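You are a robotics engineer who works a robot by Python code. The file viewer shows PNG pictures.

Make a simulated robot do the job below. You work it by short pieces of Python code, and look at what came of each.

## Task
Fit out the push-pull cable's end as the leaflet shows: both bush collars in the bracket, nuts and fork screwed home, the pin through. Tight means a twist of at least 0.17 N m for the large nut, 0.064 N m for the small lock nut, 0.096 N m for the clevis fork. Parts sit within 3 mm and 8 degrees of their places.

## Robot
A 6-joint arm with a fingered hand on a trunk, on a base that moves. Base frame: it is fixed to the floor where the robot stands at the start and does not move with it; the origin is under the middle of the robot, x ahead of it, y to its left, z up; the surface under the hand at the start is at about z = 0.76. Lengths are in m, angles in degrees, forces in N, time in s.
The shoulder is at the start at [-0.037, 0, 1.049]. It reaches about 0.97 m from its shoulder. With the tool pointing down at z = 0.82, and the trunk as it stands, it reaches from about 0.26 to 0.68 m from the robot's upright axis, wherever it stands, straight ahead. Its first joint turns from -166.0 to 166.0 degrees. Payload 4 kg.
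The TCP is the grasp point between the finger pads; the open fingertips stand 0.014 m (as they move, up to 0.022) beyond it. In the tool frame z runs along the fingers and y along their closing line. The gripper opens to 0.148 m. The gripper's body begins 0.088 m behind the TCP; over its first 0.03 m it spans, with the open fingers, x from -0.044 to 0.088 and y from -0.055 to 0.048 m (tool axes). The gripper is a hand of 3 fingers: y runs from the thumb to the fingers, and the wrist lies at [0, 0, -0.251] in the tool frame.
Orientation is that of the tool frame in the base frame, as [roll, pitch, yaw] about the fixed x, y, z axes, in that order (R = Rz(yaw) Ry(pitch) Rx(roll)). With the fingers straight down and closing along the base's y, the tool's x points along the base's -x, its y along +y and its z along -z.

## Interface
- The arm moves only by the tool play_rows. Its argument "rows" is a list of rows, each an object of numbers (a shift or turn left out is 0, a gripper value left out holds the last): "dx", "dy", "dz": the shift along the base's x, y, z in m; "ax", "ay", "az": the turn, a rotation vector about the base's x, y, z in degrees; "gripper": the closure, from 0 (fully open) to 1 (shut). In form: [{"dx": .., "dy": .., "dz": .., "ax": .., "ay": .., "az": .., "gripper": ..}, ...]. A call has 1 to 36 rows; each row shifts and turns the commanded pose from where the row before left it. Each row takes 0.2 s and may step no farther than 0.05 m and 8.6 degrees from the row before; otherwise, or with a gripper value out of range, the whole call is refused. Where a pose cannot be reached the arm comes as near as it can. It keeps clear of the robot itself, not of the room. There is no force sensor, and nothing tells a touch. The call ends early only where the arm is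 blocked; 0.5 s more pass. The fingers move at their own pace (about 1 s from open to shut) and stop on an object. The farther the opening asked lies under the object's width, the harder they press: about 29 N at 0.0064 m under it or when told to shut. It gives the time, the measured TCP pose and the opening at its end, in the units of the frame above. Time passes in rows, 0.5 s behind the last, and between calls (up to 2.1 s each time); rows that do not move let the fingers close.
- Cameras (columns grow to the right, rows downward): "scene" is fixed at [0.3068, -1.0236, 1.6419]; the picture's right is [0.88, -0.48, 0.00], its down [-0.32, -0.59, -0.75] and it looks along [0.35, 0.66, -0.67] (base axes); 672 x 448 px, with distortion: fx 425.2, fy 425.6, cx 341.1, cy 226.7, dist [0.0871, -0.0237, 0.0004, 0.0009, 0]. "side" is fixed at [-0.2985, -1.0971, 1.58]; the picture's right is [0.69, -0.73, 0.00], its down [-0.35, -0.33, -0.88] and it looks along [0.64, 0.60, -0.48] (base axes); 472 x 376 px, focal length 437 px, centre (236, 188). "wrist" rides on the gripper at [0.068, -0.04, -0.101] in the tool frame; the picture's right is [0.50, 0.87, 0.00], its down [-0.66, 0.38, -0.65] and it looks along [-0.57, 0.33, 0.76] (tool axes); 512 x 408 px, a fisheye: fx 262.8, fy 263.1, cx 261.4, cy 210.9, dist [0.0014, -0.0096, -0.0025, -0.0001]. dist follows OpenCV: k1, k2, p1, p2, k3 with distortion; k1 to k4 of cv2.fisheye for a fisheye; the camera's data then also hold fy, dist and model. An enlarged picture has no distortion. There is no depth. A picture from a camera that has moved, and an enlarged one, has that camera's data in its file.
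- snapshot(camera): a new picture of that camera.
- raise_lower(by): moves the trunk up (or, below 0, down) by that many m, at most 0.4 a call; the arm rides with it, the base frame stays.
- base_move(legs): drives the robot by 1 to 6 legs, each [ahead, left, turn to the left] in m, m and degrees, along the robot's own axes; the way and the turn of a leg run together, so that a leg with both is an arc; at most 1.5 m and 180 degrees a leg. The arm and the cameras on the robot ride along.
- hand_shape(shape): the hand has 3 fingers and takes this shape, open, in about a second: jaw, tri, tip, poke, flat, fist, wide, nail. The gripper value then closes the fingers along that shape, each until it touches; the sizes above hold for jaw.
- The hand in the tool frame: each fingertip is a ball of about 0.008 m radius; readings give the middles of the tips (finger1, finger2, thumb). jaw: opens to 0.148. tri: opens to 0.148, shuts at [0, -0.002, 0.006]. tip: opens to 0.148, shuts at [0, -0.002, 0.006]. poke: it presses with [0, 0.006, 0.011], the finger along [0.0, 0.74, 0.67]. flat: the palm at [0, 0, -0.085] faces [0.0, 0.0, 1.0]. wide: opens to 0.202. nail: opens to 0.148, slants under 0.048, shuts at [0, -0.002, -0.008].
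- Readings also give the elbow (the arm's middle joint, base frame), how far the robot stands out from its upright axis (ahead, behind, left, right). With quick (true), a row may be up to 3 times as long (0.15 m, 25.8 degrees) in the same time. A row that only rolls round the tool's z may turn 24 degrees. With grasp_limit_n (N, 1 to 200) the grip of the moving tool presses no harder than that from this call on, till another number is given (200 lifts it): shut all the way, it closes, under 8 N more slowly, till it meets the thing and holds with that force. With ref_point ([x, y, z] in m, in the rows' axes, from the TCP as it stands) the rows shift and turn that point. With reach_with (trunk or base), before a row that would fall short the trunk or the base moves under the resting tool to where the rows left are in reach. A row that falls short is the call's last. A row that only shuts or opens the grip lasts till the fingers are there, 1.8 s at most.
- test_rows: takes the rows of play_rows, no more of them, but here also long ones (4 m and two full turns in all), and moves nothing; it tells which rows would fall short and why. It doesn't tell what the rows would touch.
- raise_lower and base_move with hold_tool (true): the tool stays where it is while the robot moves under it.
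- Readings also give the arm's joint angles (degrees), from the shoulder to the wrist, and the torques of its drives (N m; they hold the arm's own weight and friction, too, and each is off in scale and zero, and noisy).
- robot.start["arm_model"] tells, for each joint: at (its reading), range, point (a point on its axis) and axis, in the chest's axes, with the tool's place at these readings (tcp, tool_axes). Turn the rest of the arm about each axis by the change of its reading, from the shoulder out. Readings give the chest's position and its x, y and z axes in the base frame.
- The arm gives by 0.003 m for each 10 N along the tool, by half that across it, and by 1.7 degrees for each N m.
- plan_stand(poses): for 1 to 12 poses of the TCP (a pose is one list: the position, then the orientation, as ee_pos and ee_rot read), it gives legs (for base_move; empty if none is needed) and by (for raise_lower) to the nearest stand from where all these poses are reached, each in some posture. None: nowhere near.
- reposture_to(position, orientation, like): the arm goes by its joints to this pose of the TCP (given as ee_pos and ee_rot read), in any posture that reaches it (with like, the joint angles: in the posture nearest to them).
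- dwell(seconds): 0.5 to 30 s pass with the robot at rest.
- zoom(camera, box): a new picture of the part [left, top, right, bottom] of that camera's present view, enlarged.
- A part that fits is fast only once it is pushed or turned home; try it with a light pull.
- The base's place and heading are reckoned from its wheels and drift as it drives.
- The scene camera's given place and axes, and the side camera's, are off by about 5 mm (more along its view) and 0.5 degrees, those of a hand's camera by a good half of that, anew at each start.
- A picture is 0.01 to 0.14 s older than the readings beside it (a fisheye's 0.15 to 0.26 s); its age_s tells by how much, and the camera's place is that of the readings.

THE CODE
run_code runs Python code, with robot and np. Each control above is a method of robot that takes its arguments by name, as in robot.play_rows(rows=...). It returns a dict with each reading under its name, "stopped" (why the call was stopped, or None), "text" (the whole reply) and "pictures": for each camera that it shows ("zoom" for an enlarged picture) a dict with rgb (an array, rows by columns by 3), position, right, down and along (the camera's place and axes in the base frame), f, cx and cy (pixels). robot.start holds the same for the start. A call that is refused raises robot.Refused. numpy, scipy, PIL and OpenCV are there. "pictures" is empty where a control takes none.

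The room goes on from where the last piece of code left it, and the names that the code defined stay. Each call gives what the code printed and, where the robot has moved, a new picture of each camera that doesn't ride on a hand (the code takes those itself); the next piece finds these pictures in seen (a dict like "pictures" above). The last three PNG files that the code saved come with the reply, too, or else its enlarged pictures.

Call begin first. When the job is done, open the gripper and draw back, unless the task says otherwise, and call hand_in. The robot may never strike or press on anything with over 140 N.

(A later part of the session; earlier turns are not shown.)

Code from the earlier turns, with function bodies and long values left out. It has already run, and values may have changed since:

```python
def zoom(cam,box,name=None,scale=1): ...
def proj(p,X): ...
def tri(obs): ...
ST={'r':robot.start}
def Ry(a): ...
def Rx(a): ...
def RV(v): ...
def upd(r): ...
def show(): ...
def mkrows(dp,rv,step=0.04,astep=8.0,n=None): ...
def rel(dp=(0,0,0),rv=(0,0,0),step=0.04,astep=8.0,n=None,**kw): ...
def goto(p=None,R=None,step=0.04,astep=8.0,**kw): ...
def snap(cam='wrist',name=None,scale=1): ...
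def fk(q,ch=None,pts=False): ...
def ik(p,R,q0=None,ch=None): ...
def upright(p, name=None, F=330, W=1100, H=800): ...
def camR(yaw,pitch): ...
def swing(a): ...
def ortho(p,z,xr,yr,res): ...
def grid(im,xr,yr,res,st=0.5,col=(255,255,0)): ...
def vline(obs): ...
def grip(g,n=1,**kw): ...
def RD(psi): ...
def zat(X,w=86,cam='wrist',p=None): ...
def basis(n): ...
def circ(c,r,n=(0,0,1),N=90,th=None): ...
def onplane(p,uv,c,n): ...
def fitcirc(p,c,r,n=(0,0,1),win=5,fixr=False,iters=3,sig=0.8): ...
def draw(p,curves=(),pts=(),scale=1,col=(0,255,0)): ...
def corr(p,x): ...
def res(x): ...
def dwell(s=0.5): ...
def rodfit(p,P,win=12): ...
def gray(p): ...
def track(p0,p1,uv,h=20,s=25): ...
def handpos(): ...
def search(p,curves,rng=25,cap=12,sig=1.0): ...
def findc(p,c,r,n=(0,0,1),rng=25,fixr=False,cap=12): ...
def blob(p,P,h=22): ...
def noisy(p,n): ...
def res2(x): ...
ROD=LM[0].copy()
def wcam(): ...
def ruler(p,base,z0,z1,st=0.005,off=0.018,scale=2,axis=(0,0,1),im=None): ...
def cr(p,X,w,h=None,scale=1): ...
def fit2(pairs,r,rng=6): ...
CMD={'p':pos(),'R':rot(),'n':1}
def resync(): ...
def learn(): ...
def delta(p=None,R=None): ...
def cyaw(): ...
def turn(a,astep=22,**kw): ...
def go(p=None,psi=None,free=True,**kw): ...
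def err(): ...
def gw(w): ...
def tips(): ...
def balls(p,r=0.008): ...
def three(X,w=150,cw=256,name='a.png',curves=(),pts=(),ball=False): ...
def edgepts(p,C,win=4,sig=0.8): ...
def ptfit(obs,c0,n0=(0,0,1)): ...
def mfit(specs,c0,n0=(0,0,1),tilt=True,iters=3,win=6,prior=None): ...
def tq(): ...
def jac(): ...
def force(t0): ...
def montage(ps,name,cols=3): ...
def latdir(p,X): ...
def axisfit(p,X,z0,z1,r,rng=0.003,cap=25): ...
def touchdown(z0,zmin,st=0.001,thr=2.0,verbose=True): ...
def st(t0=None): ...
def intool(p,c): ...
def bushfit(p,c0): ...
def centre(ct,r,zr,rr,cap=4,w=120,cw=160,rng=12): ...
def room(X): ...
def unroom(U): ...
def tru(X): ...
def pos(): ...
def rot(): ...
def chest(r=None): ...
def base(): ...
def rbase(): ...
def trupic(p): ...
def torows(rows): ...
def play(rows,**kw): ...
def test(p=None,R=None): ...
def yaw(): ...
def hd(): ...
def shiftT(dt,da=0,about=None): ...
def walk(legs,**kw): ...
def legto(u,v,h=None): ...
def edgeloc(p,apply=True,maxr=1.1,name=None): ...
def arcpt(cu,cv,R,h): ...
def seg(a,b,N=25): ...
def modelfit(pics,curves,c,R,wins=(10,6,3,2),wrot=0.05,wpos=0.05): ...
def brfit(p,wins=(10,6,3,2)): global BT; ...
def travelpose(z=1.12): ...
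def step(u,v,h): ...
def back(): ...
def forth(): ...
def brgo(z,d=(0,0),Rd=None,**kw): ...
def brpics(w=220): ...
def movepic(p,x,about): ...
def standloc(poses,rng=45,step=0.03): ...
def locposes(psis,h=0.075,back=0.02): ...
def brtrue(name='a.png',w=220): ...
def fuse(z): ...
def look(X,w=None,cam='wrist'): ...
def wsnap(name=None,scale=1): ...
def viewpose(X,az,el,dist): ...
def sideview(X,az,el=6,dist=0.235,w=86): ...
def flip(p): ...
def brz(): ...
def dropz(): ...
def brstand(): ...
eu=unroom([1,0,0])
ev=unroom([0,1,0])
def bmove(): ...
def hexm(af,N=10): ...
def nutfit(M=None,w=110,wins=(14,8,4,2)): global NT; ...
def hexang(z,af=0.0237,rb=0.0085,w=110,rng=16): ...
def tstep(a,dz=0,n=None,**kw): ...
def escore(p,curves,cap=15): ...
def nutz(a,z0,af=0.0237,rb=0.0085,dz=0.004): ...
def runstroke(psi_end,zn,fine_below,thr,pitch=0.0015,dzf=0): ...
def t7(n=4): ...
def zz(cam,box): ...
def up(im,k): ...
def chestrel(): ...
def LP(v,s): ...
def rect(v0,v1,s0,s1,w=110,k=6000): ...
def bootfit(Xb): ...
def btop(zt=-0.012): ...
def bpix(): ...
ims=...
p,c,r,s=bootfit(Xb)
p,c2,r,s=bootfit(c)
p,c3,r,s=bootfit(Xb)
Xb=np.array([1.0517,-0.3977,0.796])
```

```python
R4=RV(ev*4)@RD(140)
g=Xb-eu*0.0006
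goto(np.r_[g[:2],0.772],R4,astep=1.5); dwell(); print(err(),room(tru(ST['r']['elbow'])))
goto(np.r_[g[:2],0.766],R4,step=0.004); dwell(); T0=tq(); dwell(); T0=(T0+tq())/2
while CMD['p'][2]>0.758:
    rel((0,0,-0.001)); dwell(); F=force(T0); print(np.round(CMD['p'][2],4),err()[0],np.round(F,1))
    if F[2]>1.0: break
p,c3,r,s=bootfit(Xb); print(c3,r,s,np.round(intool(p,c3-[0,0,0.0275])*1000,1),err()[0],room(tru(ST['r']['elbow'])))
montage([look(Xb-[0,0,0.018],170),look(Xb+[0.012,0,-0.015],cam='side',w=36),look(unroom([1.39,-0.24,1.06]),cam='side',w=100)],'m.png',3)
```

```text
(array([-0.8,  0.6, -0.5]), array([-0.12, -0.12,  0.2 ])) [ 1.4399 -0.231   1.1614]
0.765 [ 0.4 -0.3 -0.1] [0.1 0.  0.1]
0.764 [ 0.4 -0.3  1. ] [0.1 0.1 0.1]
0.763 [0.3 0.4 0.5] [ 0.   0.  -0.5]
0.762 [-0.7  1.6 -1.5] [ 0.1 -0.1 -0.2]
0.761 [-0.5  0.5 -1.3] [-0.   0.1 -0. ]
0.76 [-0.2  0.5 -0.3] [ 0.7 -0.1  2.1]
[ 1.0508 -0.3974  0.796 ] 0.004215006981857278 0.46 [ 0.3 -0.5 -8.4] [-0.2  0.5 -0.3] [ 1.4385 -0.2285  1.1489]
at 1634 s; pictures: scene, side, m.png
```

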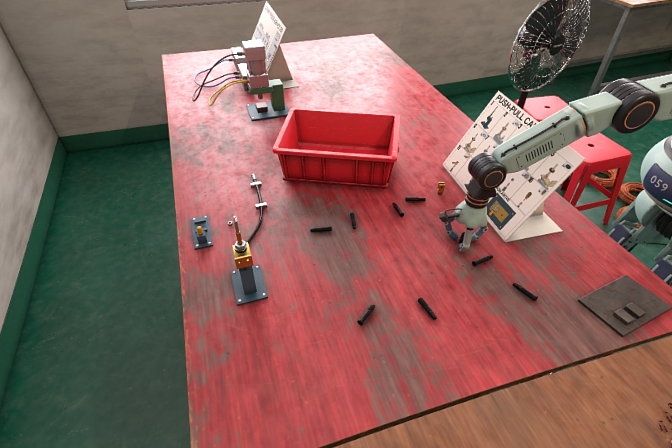

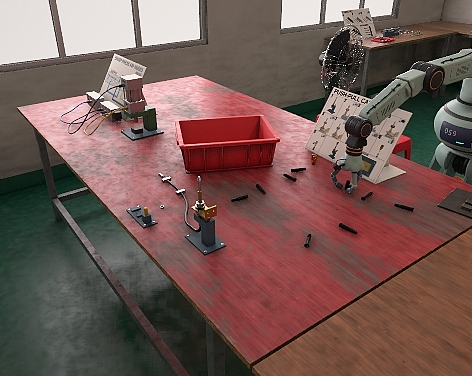

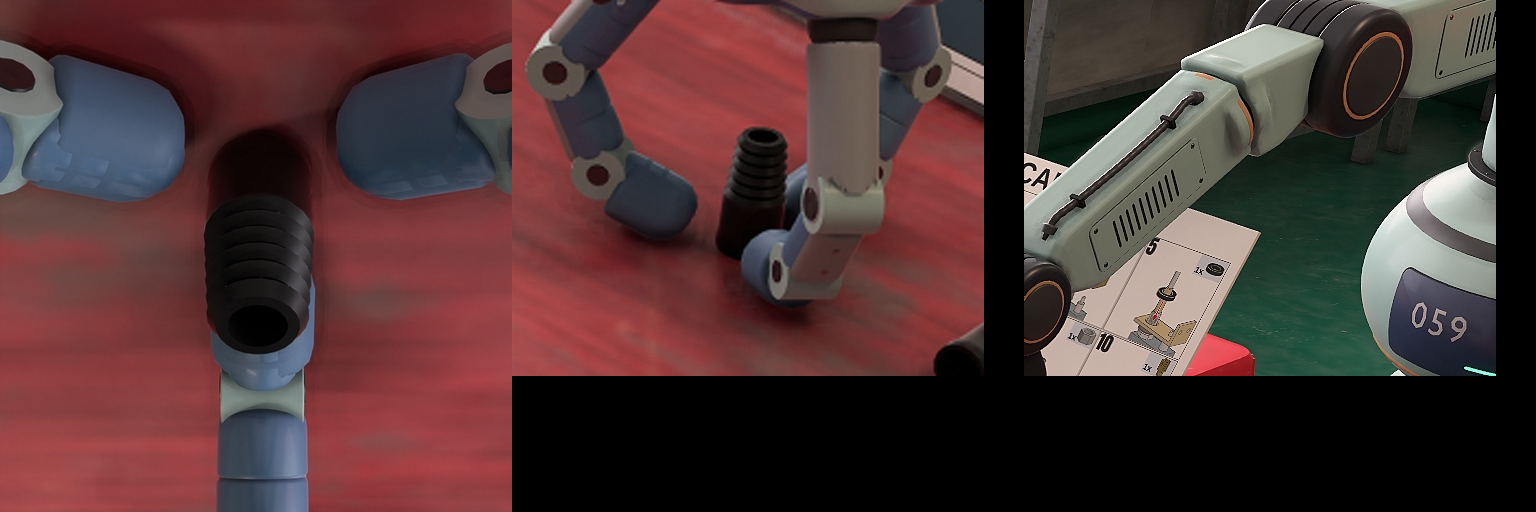

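```python
rel((0,0,0.001)); dwell(); print(np.round(force(T0),1))
for w in (0.025,0.021,0.017): grip(gw(w),2,grasp_limit_n=6); dwell(); st(T0)
grip(1.0,2,grasp_limit_n=6); dwell(); st(T0)
def bpix():
    p=zoom('wrist',[180,170,340,330]); p=fuse(p); X=pos()+rot()@np.array([0.0015,-0.001,-0.035]); c,r,s=findc(p,X,0.00425,rng=30,cap=5,fixr=True); return np.round(proj(p,c),1),s,draw(p,[circ(c,r)])
L=[bpix()]
rel((0,0,0.014),step=0.005); dwell(); L.append(bpix())
dwell(15); L.append(bpix())
for k in range(3):
    for i in range(3): play([dict(dy=0.012),dict(dy=-0.012),dict(dx=0.012),dict(dx=-0.012),dict(dz=0.012),dict(dz=-0.012)])
    dwell(); L.append(bpix()); st()
for l in L: print(l[:2])
montage([l[2] for l in L],'m.png',3)
```

```text
[0.1 0.  1.1]
0.024 [[17.7, 9.6, -7.1], [-16.4, 10.3, -7.6], [0.4, -19.6, -9.0]] [ 0.2  0.4 -1.4] [ 0.1  0.  -0.4]
0.0209 [[16.6, 9.2, -8.0], [-16.0, 8.3, -7.9], [0.3, -19.3, -7.6]] [ 0.2  0.5 -1.5] [ 0.1 -0.1  0. ]
0.0172 [[13.1, 8.0, -9.7], [-13.1, 8.3, -8.6], [-0.1, -15.9, -9.1]] [ 0.2  0.5 -1.5] [-0.1  0.  -0.5]
0.0162 [[13.1, 8.0, -9.7], [-14.0, 6.8, -9.3], [0.4, -14.5, -8.8]] [ 0.2  0.4 -1.5] [ 0.3  0.  -0. ]
0.016 [[13.0, 7.6, -9.1], [-12.2, 8.4, -9.8], [0.4, -14.5, -8.8]] [-0.  -0.1  0.9] 
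0.0159 [[13.0, 8.4, -8.8], [-12.7, 7.1, -9.1], [0.4, -14.5, -8.8]] [ 0.3  0.1 -0. ] 
0.0161 [[13.0, 8.4, -8.8], [-11.9, 7.3, -9.4], [0.4, -14.5, -8.8]] [-0.4  0.4  0.7] 
(array([247.7, 266.9]), np.float64(1.0))
(array([247.5, 267. ]), np.float64(0.98))
(array([243.8, 268.2]), np.float64(0.91))
(array([247. , 265.6]), np.float64(0.98))
(array([245.6, 268.7]), np.float64(0.9))
(array([248.8, 266.9]), np.float64(0.95))
at 1673 s; pictures: scene, side, m.png
```

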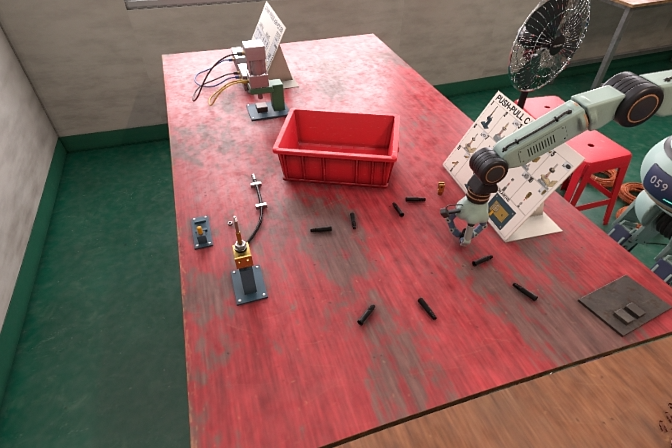

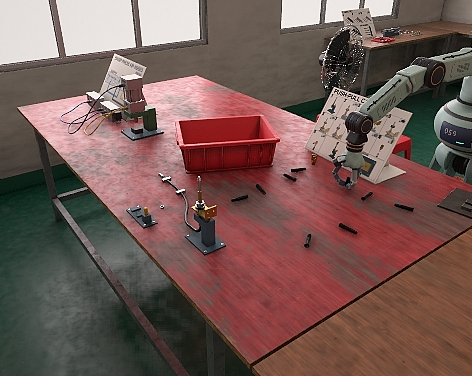

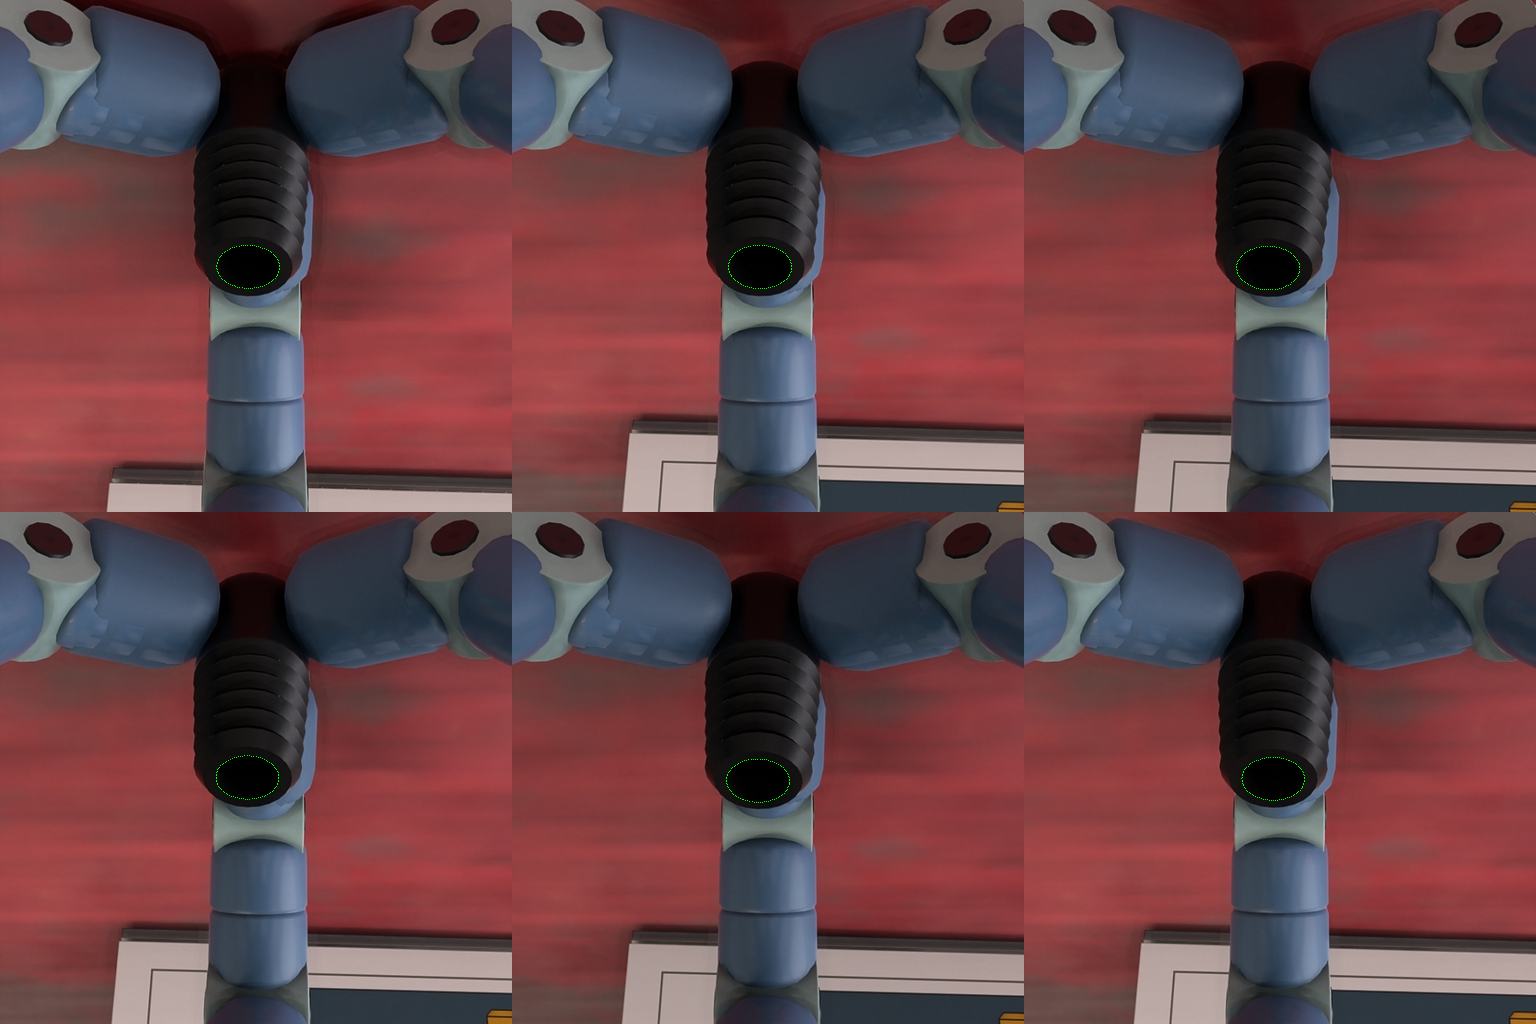

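```python
goto(np.r_[Xb[:2],0.90],R4,step=0.025)
goto(unroom([1.15,-0.22,1.02]),RD(140),step=0.025); goto(unroom([1.16,-0.25,1.15]),RD(140),step=0.025)
go(travelpose(1.15),hd()-30,step=0.03); print(bpix()[:2])
back(); print(bpix()[:2])
step(0.02,-0.08,0); b_=bpix(); print(b_[:2]); montage([b_[2]],'m.png',1)
```

```text
(array([246.3, 267. ]), np.float64(1.0))
at [  1.855  -0.453 179.71 ] fix [ 4.4  0.8 -0.3] w 0.0162
at [  1.852  -0.943 180.333] fix [ 3.1 11.5  0.1] w 0.0155
at [  1.798  -1.101 148.988] fix [-3.1  2.4 -0.2] w 0.0155
at [  1.698  -1.219 119.796] fix [ 6.2 -2.4 -0.5] w 0.0155
at [ 1.531 -1.254 89.589] fix [ 1.5  1.8 -0.1] w 0.0155
at [ 0.883 -1.273 89.573] fix [ 0.  -1.9 -0.1] w 0.0155
at [ 0.461 -1.277 90.005] fix [25.  -3.1  0. ] w 0.0155
at [ 0.325 -1.28  90.269] fix [0.9 0.6 0.1] w 0.0159
at [ 0.085 -1.174 45.532] fix [ 5.6 -3.  -0.3] w 0.0159
at [-0.013 -0.938  0.246] fix [-0.9 -3.5 -0.3] w 0.0155
at [-0.004 -0.509 -0.329] fix [  0.8 -14.2   0.1] w 0.0156
(array([248.9, 264.3]), np.float64(0.95))
at [ 0.017 -0.077 -0.433] fix [-3.2 -6.9 -0. ] w 0.0154
(array([248.9, 264.2]), np.float64(0.97))
at 1727 s; pictures: scene, side, m.png
```

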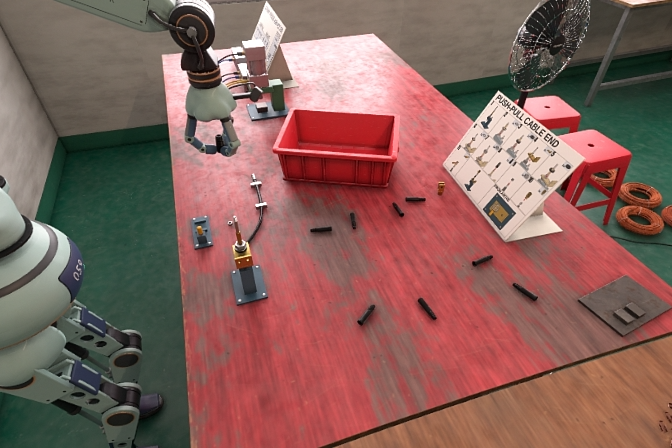

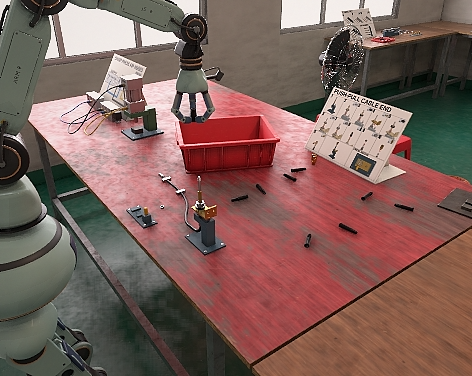

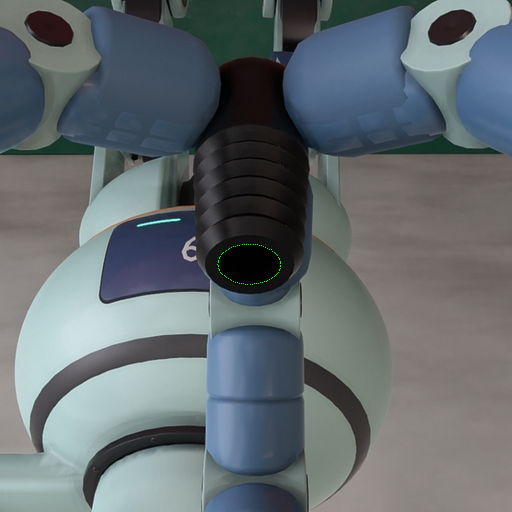

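```python
standloc(locposes([-30,40,110,170,100,30],h=0.06,back=0.035))
print(bpix()[:2])
go(ROD+[0,0,0.03],110,step=0.02)
X=pos()+[0,0,0.0]
three(X,170,300,name='m.png');
```

```text
-30 rod True [-0.3  2.5  0. ] 3.14 bolts 3
40 rod True [-0.6  3.6  0. ] 2.97 bolts 3
110 rod True [-1.2  4.2  0. ] 2.97 bolts 3
170 rod True [-1.3  3.4  0. ] 3.11 bolts 1
100 rod True [-1.4  3.4  0. ] 2.95 bolts 3
30 rod True [-0.9  4.1  0. ] 2.97 bolts 2
fix [-0.95  3.65  0.33  0.05] sd [0.36 0.39 0.65 0.11] res 0.4
base [ 0.0156 -0.0743 -0.3806] {'a': np.float64(-3.480569097837166), 't': array([0.0635, 0.0126, 0.0001])}
(array([248.8, 265.1]), np.float64(0.86))
at 1744 s; pictures: scene, side, m.png
```

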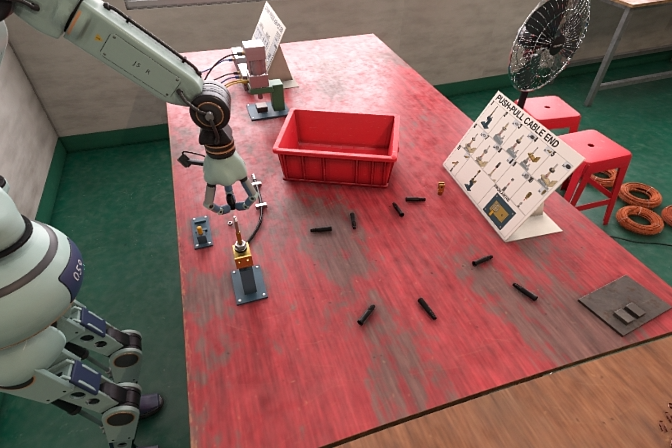

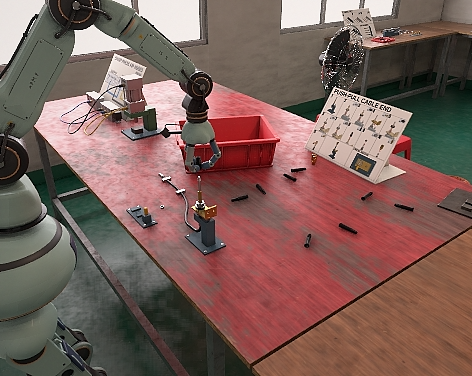

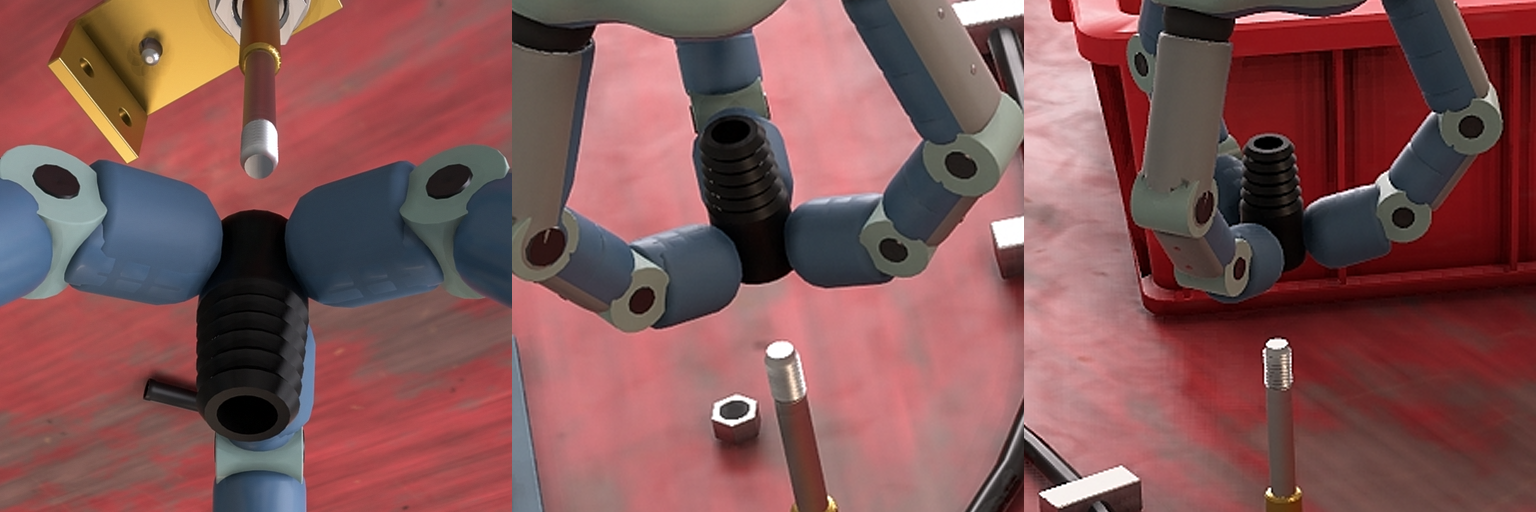

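```python
def bootpose():
    Xt=pos()+rot()@np.array([0.0015,-0.001,-0.035])
    Pw=look(pos()+[0,0,0.012],170); Ps=cr(look(pos(),cam='scene'),pos(),240,240,512/240); Pd=cr(look(pos(),cam='side'),pos(),240,240,512/240)
    ob=[];ims=[]
    for p in (Pw,Ps,Pd):
        c,r,s=findc(p,Xt,0.00425,rng=16,cap=5,fixr=True); ob.append((p,proj(p,c))); ims.append(draw(p,[circ(c,r)])); print(np.round(c-ROD,4),s)
    T,e=tri(ob); print('top',np.round((T-ROD)*1000,1),e,'tool',np.round(intool(Pw,T)*1000,1))
    for p in (Pw,Ps,Pd):
        a,l,ra=axisfit(p,ROD,0.945,0.968,0.0037); print('  rod seen off by',round(a*1000,2),np.round(l,2),round(ra*1000,2),' boot top',round(((onplane(p,ob[[id(o[0]) for o in ob].index(id(p))][1],T,[0,0,1])-ROD)@l-a)*1000,2))
    return T,(Pw,Ps,Pd),ims
T,PP,ims=bootpose()
print(np.array(ST['r']['fingertips']).mean(0))
montage(ims,'m.png',3)
```

```text
[ 0.0014 -0.0024  0.0635] 1.0
[-0.0006  0.0008  0.0635] 1.0
[0.001  0.0013 0.0635] 1.0
top [-0.7 -0.9 65. ] [0.52, 0.26, 0.27] tool [  1.3  -2.4 -35.8]
  rod seen off by -0.46 [-0.66 -0.76  0.  ] 3.65  boot top 1.35
  rod seen off by -0.3 [ 0.98 -0.19  0.  ] 3.8  boot top -0.43
  rod seen off by -0.1 [ 0.75 -0.66  0.  ] 3.7  boot top -0.0
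[-0.    -0.001 -0.009]
at 1744 s; pictures: m.png
```

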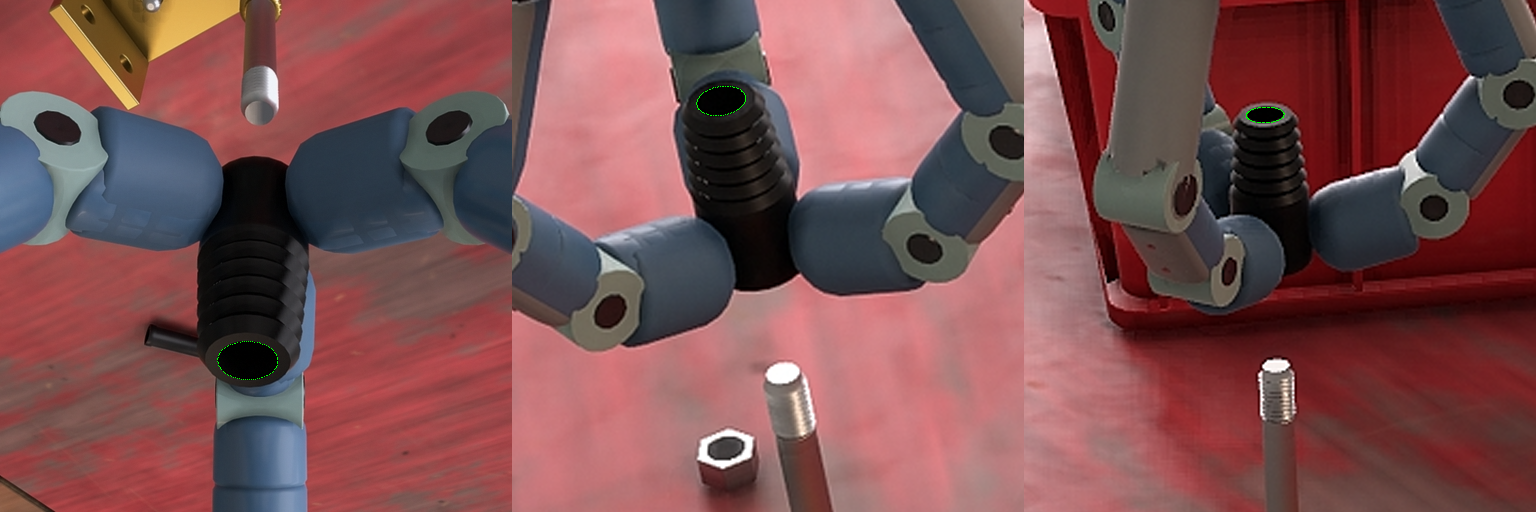

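```python
def upright(ax_t,psi):
    R=RD(psi); a=R@ax_t; a/=np.linalg.norm(a); v=np.cross(a,[0,0,1]); s=np.linalg.norm(v)
    return RV(v/s*np.degrees(np.arcsin(s)))@R
RB=upright(np.array([0.04,-0.05,-1]),110)
goto(ROD+[0,0,0.008],RB,step=0.01,astep=2); dwell(); learn()
T,PP,ims=bootpose()
B=pos(); 
ims=[draw(p,[circ(B,0.0087),circ(ROD,0.003)]) for p in PP]
montage(ims,'m.png',3); print(np.round((B-ROD)*1000,1))
```

```text
[0.0014 0.0004 0.0425] 1.0
[0.0011 0.0017 0.0425] 1.0
[0.0021 0.002  0.0425] 1.0
top [ 1.   0.8 43.2] [0.11, 0.04, 0.13] tool [  1.3  -1.2 -35.5]
  rod seen off by -0.3 [-0.68 -0.73  0.  ] 3.75  boot top -0.93
  rod seen off by -0.14 [ 0.98 -0.19  0.  ] 3.75  boot top 0.9
  rod seen off by -0.04 [ 0.75 -0.66  0.  ] 3.65  boot top 0.33
[0.5 0.4 7.5]
at 1746 s; pictures: scene, side, m.png
```

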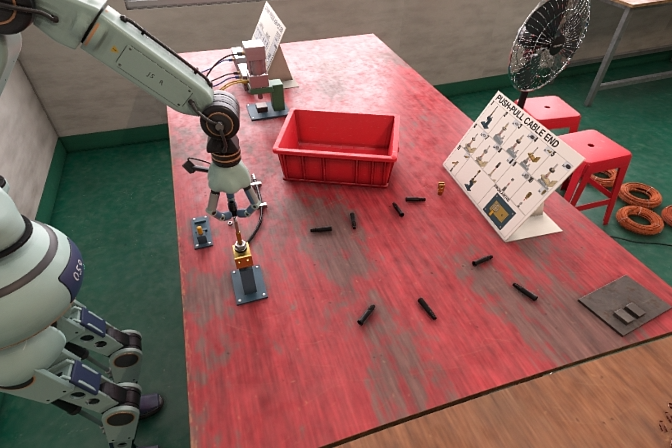

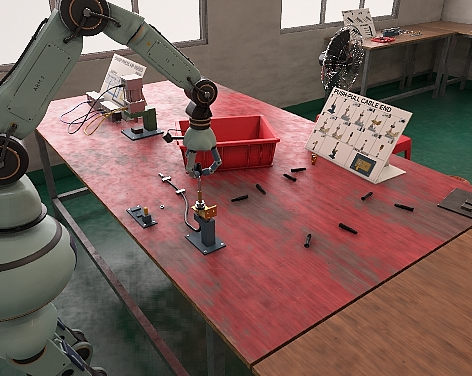

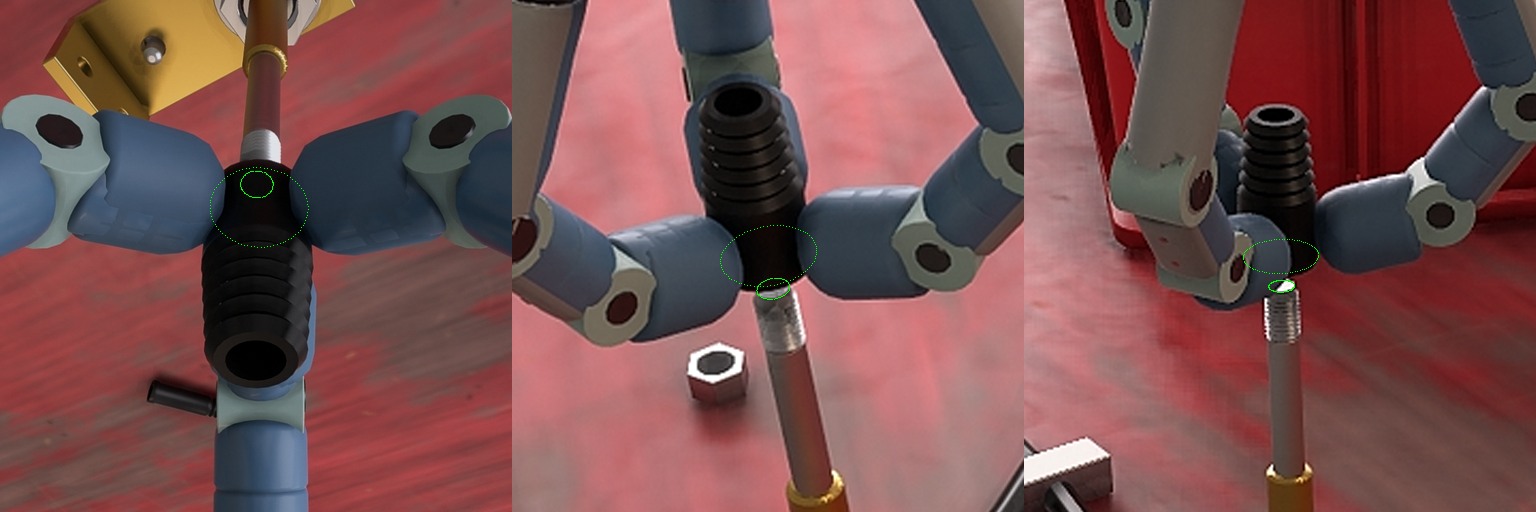

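```python
rel((-0.0006,-0.0004,-0.003)); dwell(); T0=tq(); dwell(); T0=(T0+tq())/2
def descend(zend,stp,thr,lat=4,verbose=True):
    while CMD['p'][2]>zend+1e-5:
        rel((0,0,-min(stp,CMD['p'][2]-zend))); dwell(); F=force(T0)
        if verbose: print(round(CMD['p'][2],4),err()[0],np.round(F,1))
        if F[2]>thr or np.hypot(*F[:2])>lat: return False
    return True
ok=descend(0.940,0.003,2.0)
three(pos()+[0,0,0.01],170,260,name='m.png');
```

```text
0.9858 [0.6 0.4 1.6] [ 0.1 -0.   0.1]
0.9828 [ 0.2  0.6 -0.5] [-0.1  0.1  0.6]
0.9798 [1.1 1.1 0.4] [ 0.1 -0.1  0.4]
0.9768 [1.2 1.4 0.3] [-0.   0.   0.1]
0.9738 [-0.2 -0.4  0.9] [ 0.2 -0.1  0.6]
0.9708 [-1.4 -0.   0.6] [ 0.1 -0.2  0.1]
0.9678 [-0.1  0.3  0.5] [ 0.1 -0.1  0.4]
0.9648 [-1.4 -0.1  0.8] [ 0.9 -0.2  2.1]
at 1756 s; pictures: scene, side, m.png
```

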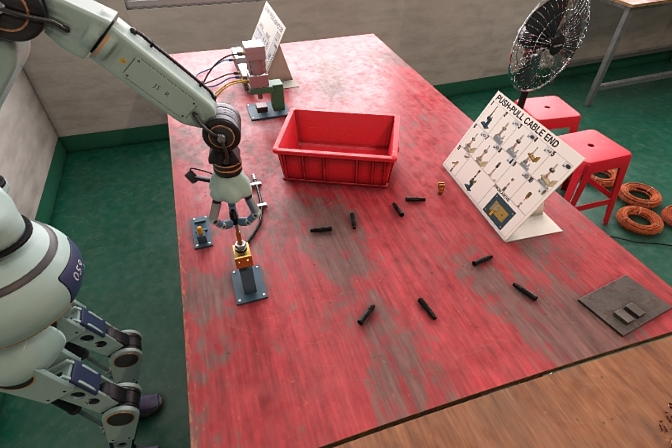

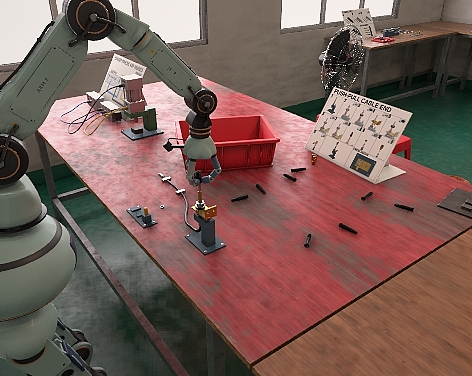

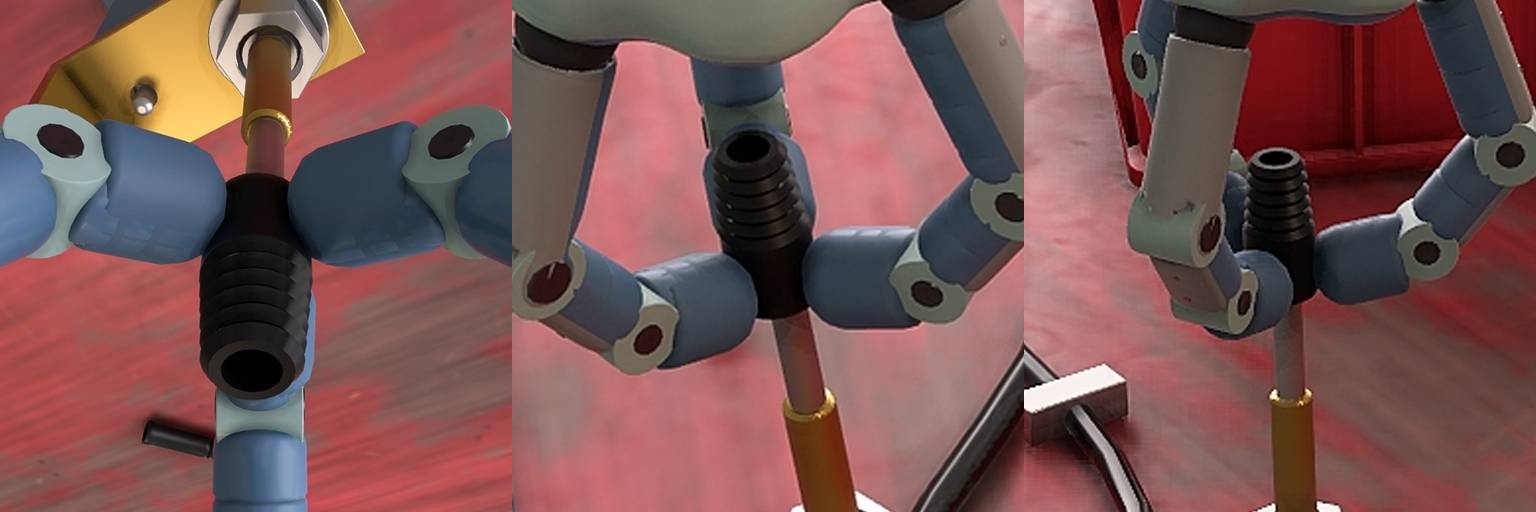

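```python
def comply(zend,stp,thr,k=0.0005,verbose=True,mx=0.0008):
    while CMD['p'][2]>zend+1e-5:
        F=force(T0); d=np.clip(F[:2]*k*(np.hypot(*F[:2])>0.45),-mx,mx)
        rel((d[0],d[1],-min(stp,CMD['p'][2]-zend))); dwell(); F=force(T0)
        if verbose: print(np.round((CMD['p']-ROD)[:2]*1000,1),round(CMD['p'][2],4),err()[0],np.round(F,1))
        if F[2]>thr: return False
    return True
rel((0.0008,0,0)); dwell(); print(force(T0))
ok=comply(0.937,0.002,4.0)
three(pos()+[0,0,0.01],170,260,name='m.png');
```

```text
[-0.1045 -0.0004  0.4604]
[ 0.3 -0.4] 0.9628 [-0.1  0.1  1.6] [0.1 0.1 0.4]
[ 0.3 -0.4] 0.9608 [ 0.3 -0.1  0. ] [ 0.2  0.2 -0.1]
[ 0.3 -0.4] 0.9588 [-0.6 -0.2 -0.1] [ 0.1 -0.2  0.6]
[ 0.3 -0.4] 0.9568 [0.2 0.  1.1] [-0.1 -0.3  0.5]
[ 0.3 -0.4] 0.9548 [-0.4  0.6  0.5] [-0.1 -0.3  0.4]
[ 0.3 -0.4] 0.9528 [-0.8  0.5 -0.5] [-0.  -0.1  0.4]
[ 0.3 -0.4] 0.9508 [ 0.5  0.8 -0.5] [0.2 0.  0.7]
[ 0.3 -0.4] 0.9488 [ 1.1  0.2 -0.1] [0.2 0.  0.3]
[ 0.3 -0.4] 0.9468 [-0.  -0.7 -0.8] [ 0.1 -0.   1. ]
[ 0.3 -0.4] 0.9448 [-0.8  0.5  0.2] [0.1 0.  0.7]
[ 0.3 -0.4] 0.9428 [-0.7  0.9 -0.6] [ 0.  -0.1  0.7]
[ 0.3 -0.4] 0.9408 [-1.1  0.4  1.7] [ 1.4 -0.1  0.4]
[ 1.  -0.4] 0.9388 [-0.5  1.1  1.1] [-0.7 -0.3  1.4]
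[ 0.6 -0.6] 0.937 [0.6 0.6 1.9] [-0.4 -0.6  1.1]
at 1771 s; pictures: scene, side, m.png
```

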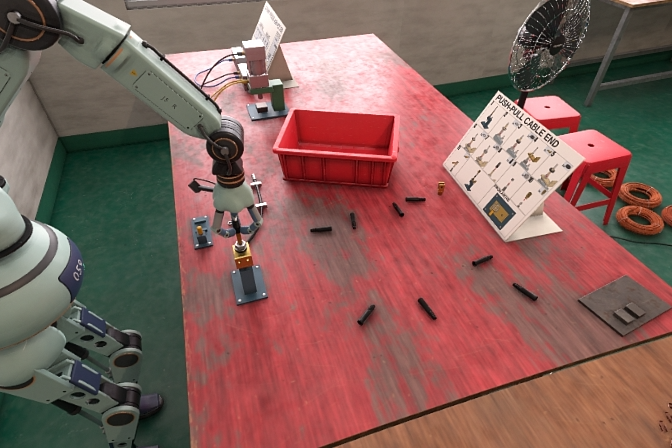

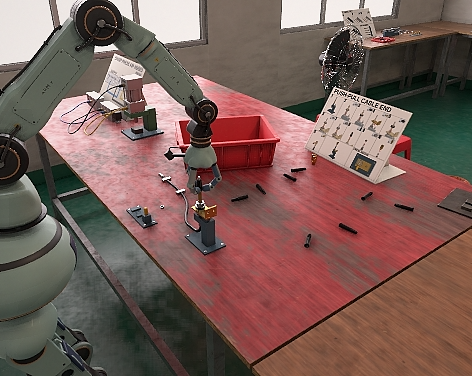

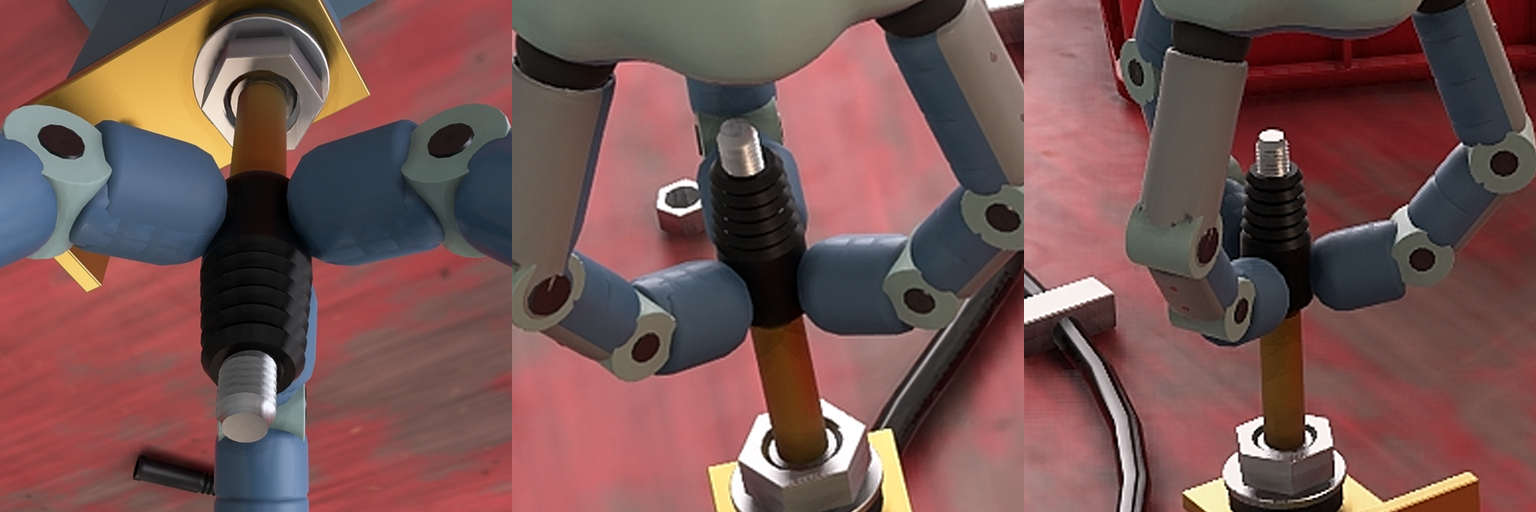

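```python
ok=comply(0.912,0.0015,8.0,k=0.0003)
print(bpix()[:2])
three(pos()+[0,0,0.01],170,260,name='m.png');
```

```text
[ 0.5 -0.7] 0.9355 [-1.3  0.4 -0.3] [-0.1  0.2  0.9]
[ 0.5 -0.7] 0.934 [0.7 0.6 1. ] [-0.6  0.4  1.2]
[ 0.3 -0.6] 0.9325 [-0.9  0.1 -0.7] [0.7 0.  0.3]
[ 0.5 -0.6] 0.931 [-0.8  0.8  0.6] [0.3 0.2 0.4]
[ 0.5 -0.6] 0.9295 [-0.7  0.3  1.7] [0.3 0.1 0.4]
[ 0.5 -0.6] 0.928 [-1.  -0.2  0.2] [ 1.8 -0.9  0.3]
[ 1.1 -0.9] 0.9265 [-0.6  0.3 -0.5] [-0.2 -0.1  1.5]
[ 1.1 -0.9] 0.925 [-0.5  0.3  1. ] [ 0.1 -0.1  0.5]
[ 1.1 -0.9] 0.9235 [-1.1  0.6 -0.1] [0.5 2.2 2. ]
[ 1.2 -0.2] 0.922 [ 0.3 -0.1  0.6] [-0.3 -0.2  1.1]
[ 1.2 -0.2] 0.9205 [-1.4  1.1  0.4] [ 0.  -0.5  0.8]
[ 1.2 -0.4] 0.919 [ 0.4  0.3 -0.1] [-0.4  0.   1.5]
[ 1.2 -0.4] 0.9175 [-0.6  0.5  0.9] [-0.3  0.1  2. ]
[ 1.2 -0.4] 0.916 [-0.6  0.4  2.2] [-1.1  0.3  4.3]
[ 0.9 -0.3] 0.9145 [-0.4  0.3  2.5] [-0.8  0.2  6.5]
[ 0.6 -0.2] 0.913 [-0.2  0.   3.5] [-1.6 -0.1  9.5]
(array([243.3, 284.9]), np.float64(0.71))
at 1787 s; pictures: scene, side, m.png
```

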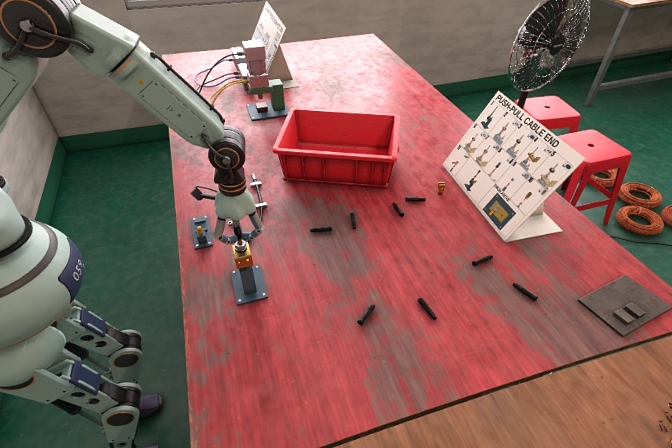

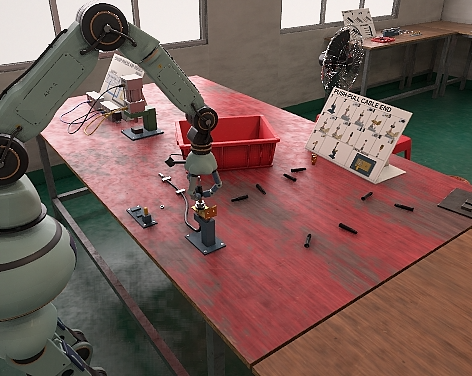

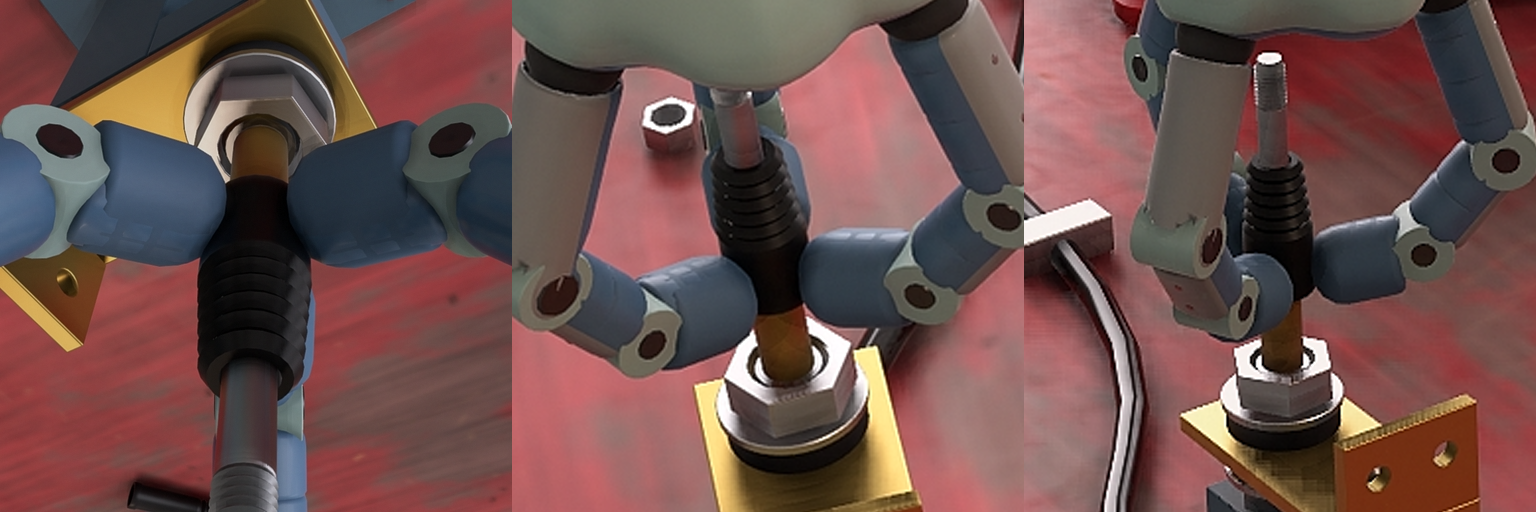

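```python
rel((0,0,0.0035)); dwell(); print(force(T0))
grip(gw(0.036),2); dwell()
goto(np.r_[ROD[:2],0.95],RD(110),step=0.015,astep=2); go(np.r_[ROD[:2],1.03],110,step=0.03)
X=np.r_[ROD[:2],0.94]
Ps=look(X,cam='side',w=44); Pc=look(X,cam='scene',w=76)
def rl(p,z0,z1,st=0.005,off=0.014): return ruler(p,np.r_[ROD[:2],0],z0,z1,st=st,off=off,scale=2)
cv_=[circ(np.r_[ROD[:2],0.9185],0.0087),circ(np.r_[ROD[:2],0.955],0.0058),circ(ROD,0.003)]
montage([ruler(Ps,np.r_[ROD[:2],0],0.895,0.985,im=draw(Ps,cv_,scale=2)),draw(Pc,cv_,scale=1.5)],'m.png',2)
```

```text
[-1.0796 -0.176   4.4517]
at 1792 s; pictures: scene, side, m.png
```

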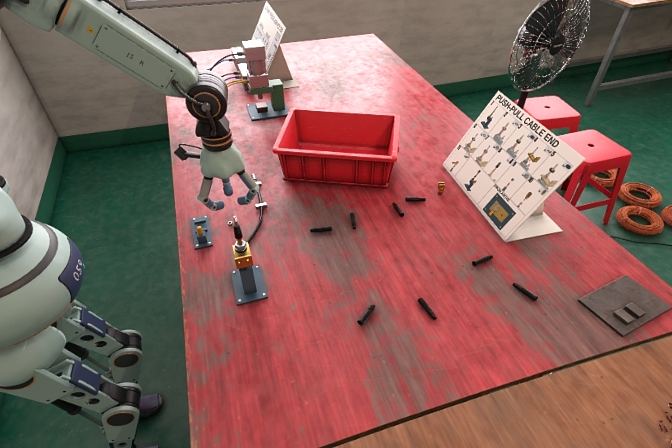

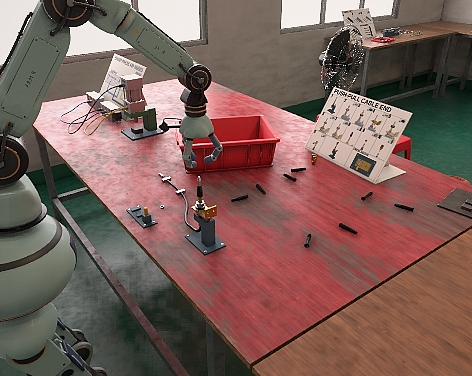

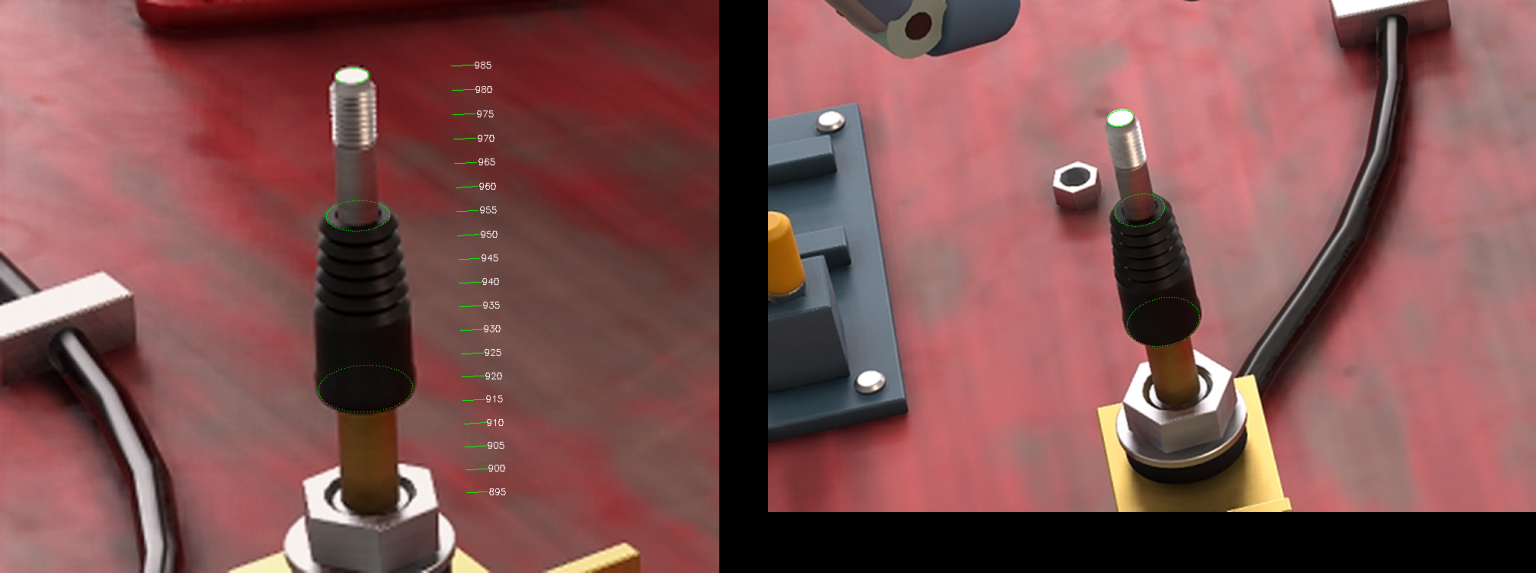

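```python
SN=np.array([0.4876,0.0063,0.768])
go(np.r_[SN[:2],1.03],110); grip(gw(0.036),1); go(np.r_[SN[:2],0.86],110)
ob=[];ims=[wsnap()]
for z,psi in [(0.83,110),(0.83,20),(0.83,-70)]:
    go(np.r_[SN[:2],z],psi,step=0.02); p=look(SN,86); c,r,s=findc(p,SN,0.0042,rng=40); print(np.round(c,4),round(r*1000,2),s); ob.append((p,proj(p,c))); ims.append(draw(p,[circ(c,r)]))
print(tri(ob))
montage(ims,'m.png',2)
```

```text
[0.4878 0.0071 0.768 ] 4.54 0.92
[0.488  0.0068 0.768 ] 4.41 0.9
[0.4879 0.0074 0.768 ] 4.45 0.93
(array([0.4879, 0.0071, 0.7682]), [0.22, 0.28, 0.22])
at 1802 s; pictures: scene, side, m.png
```

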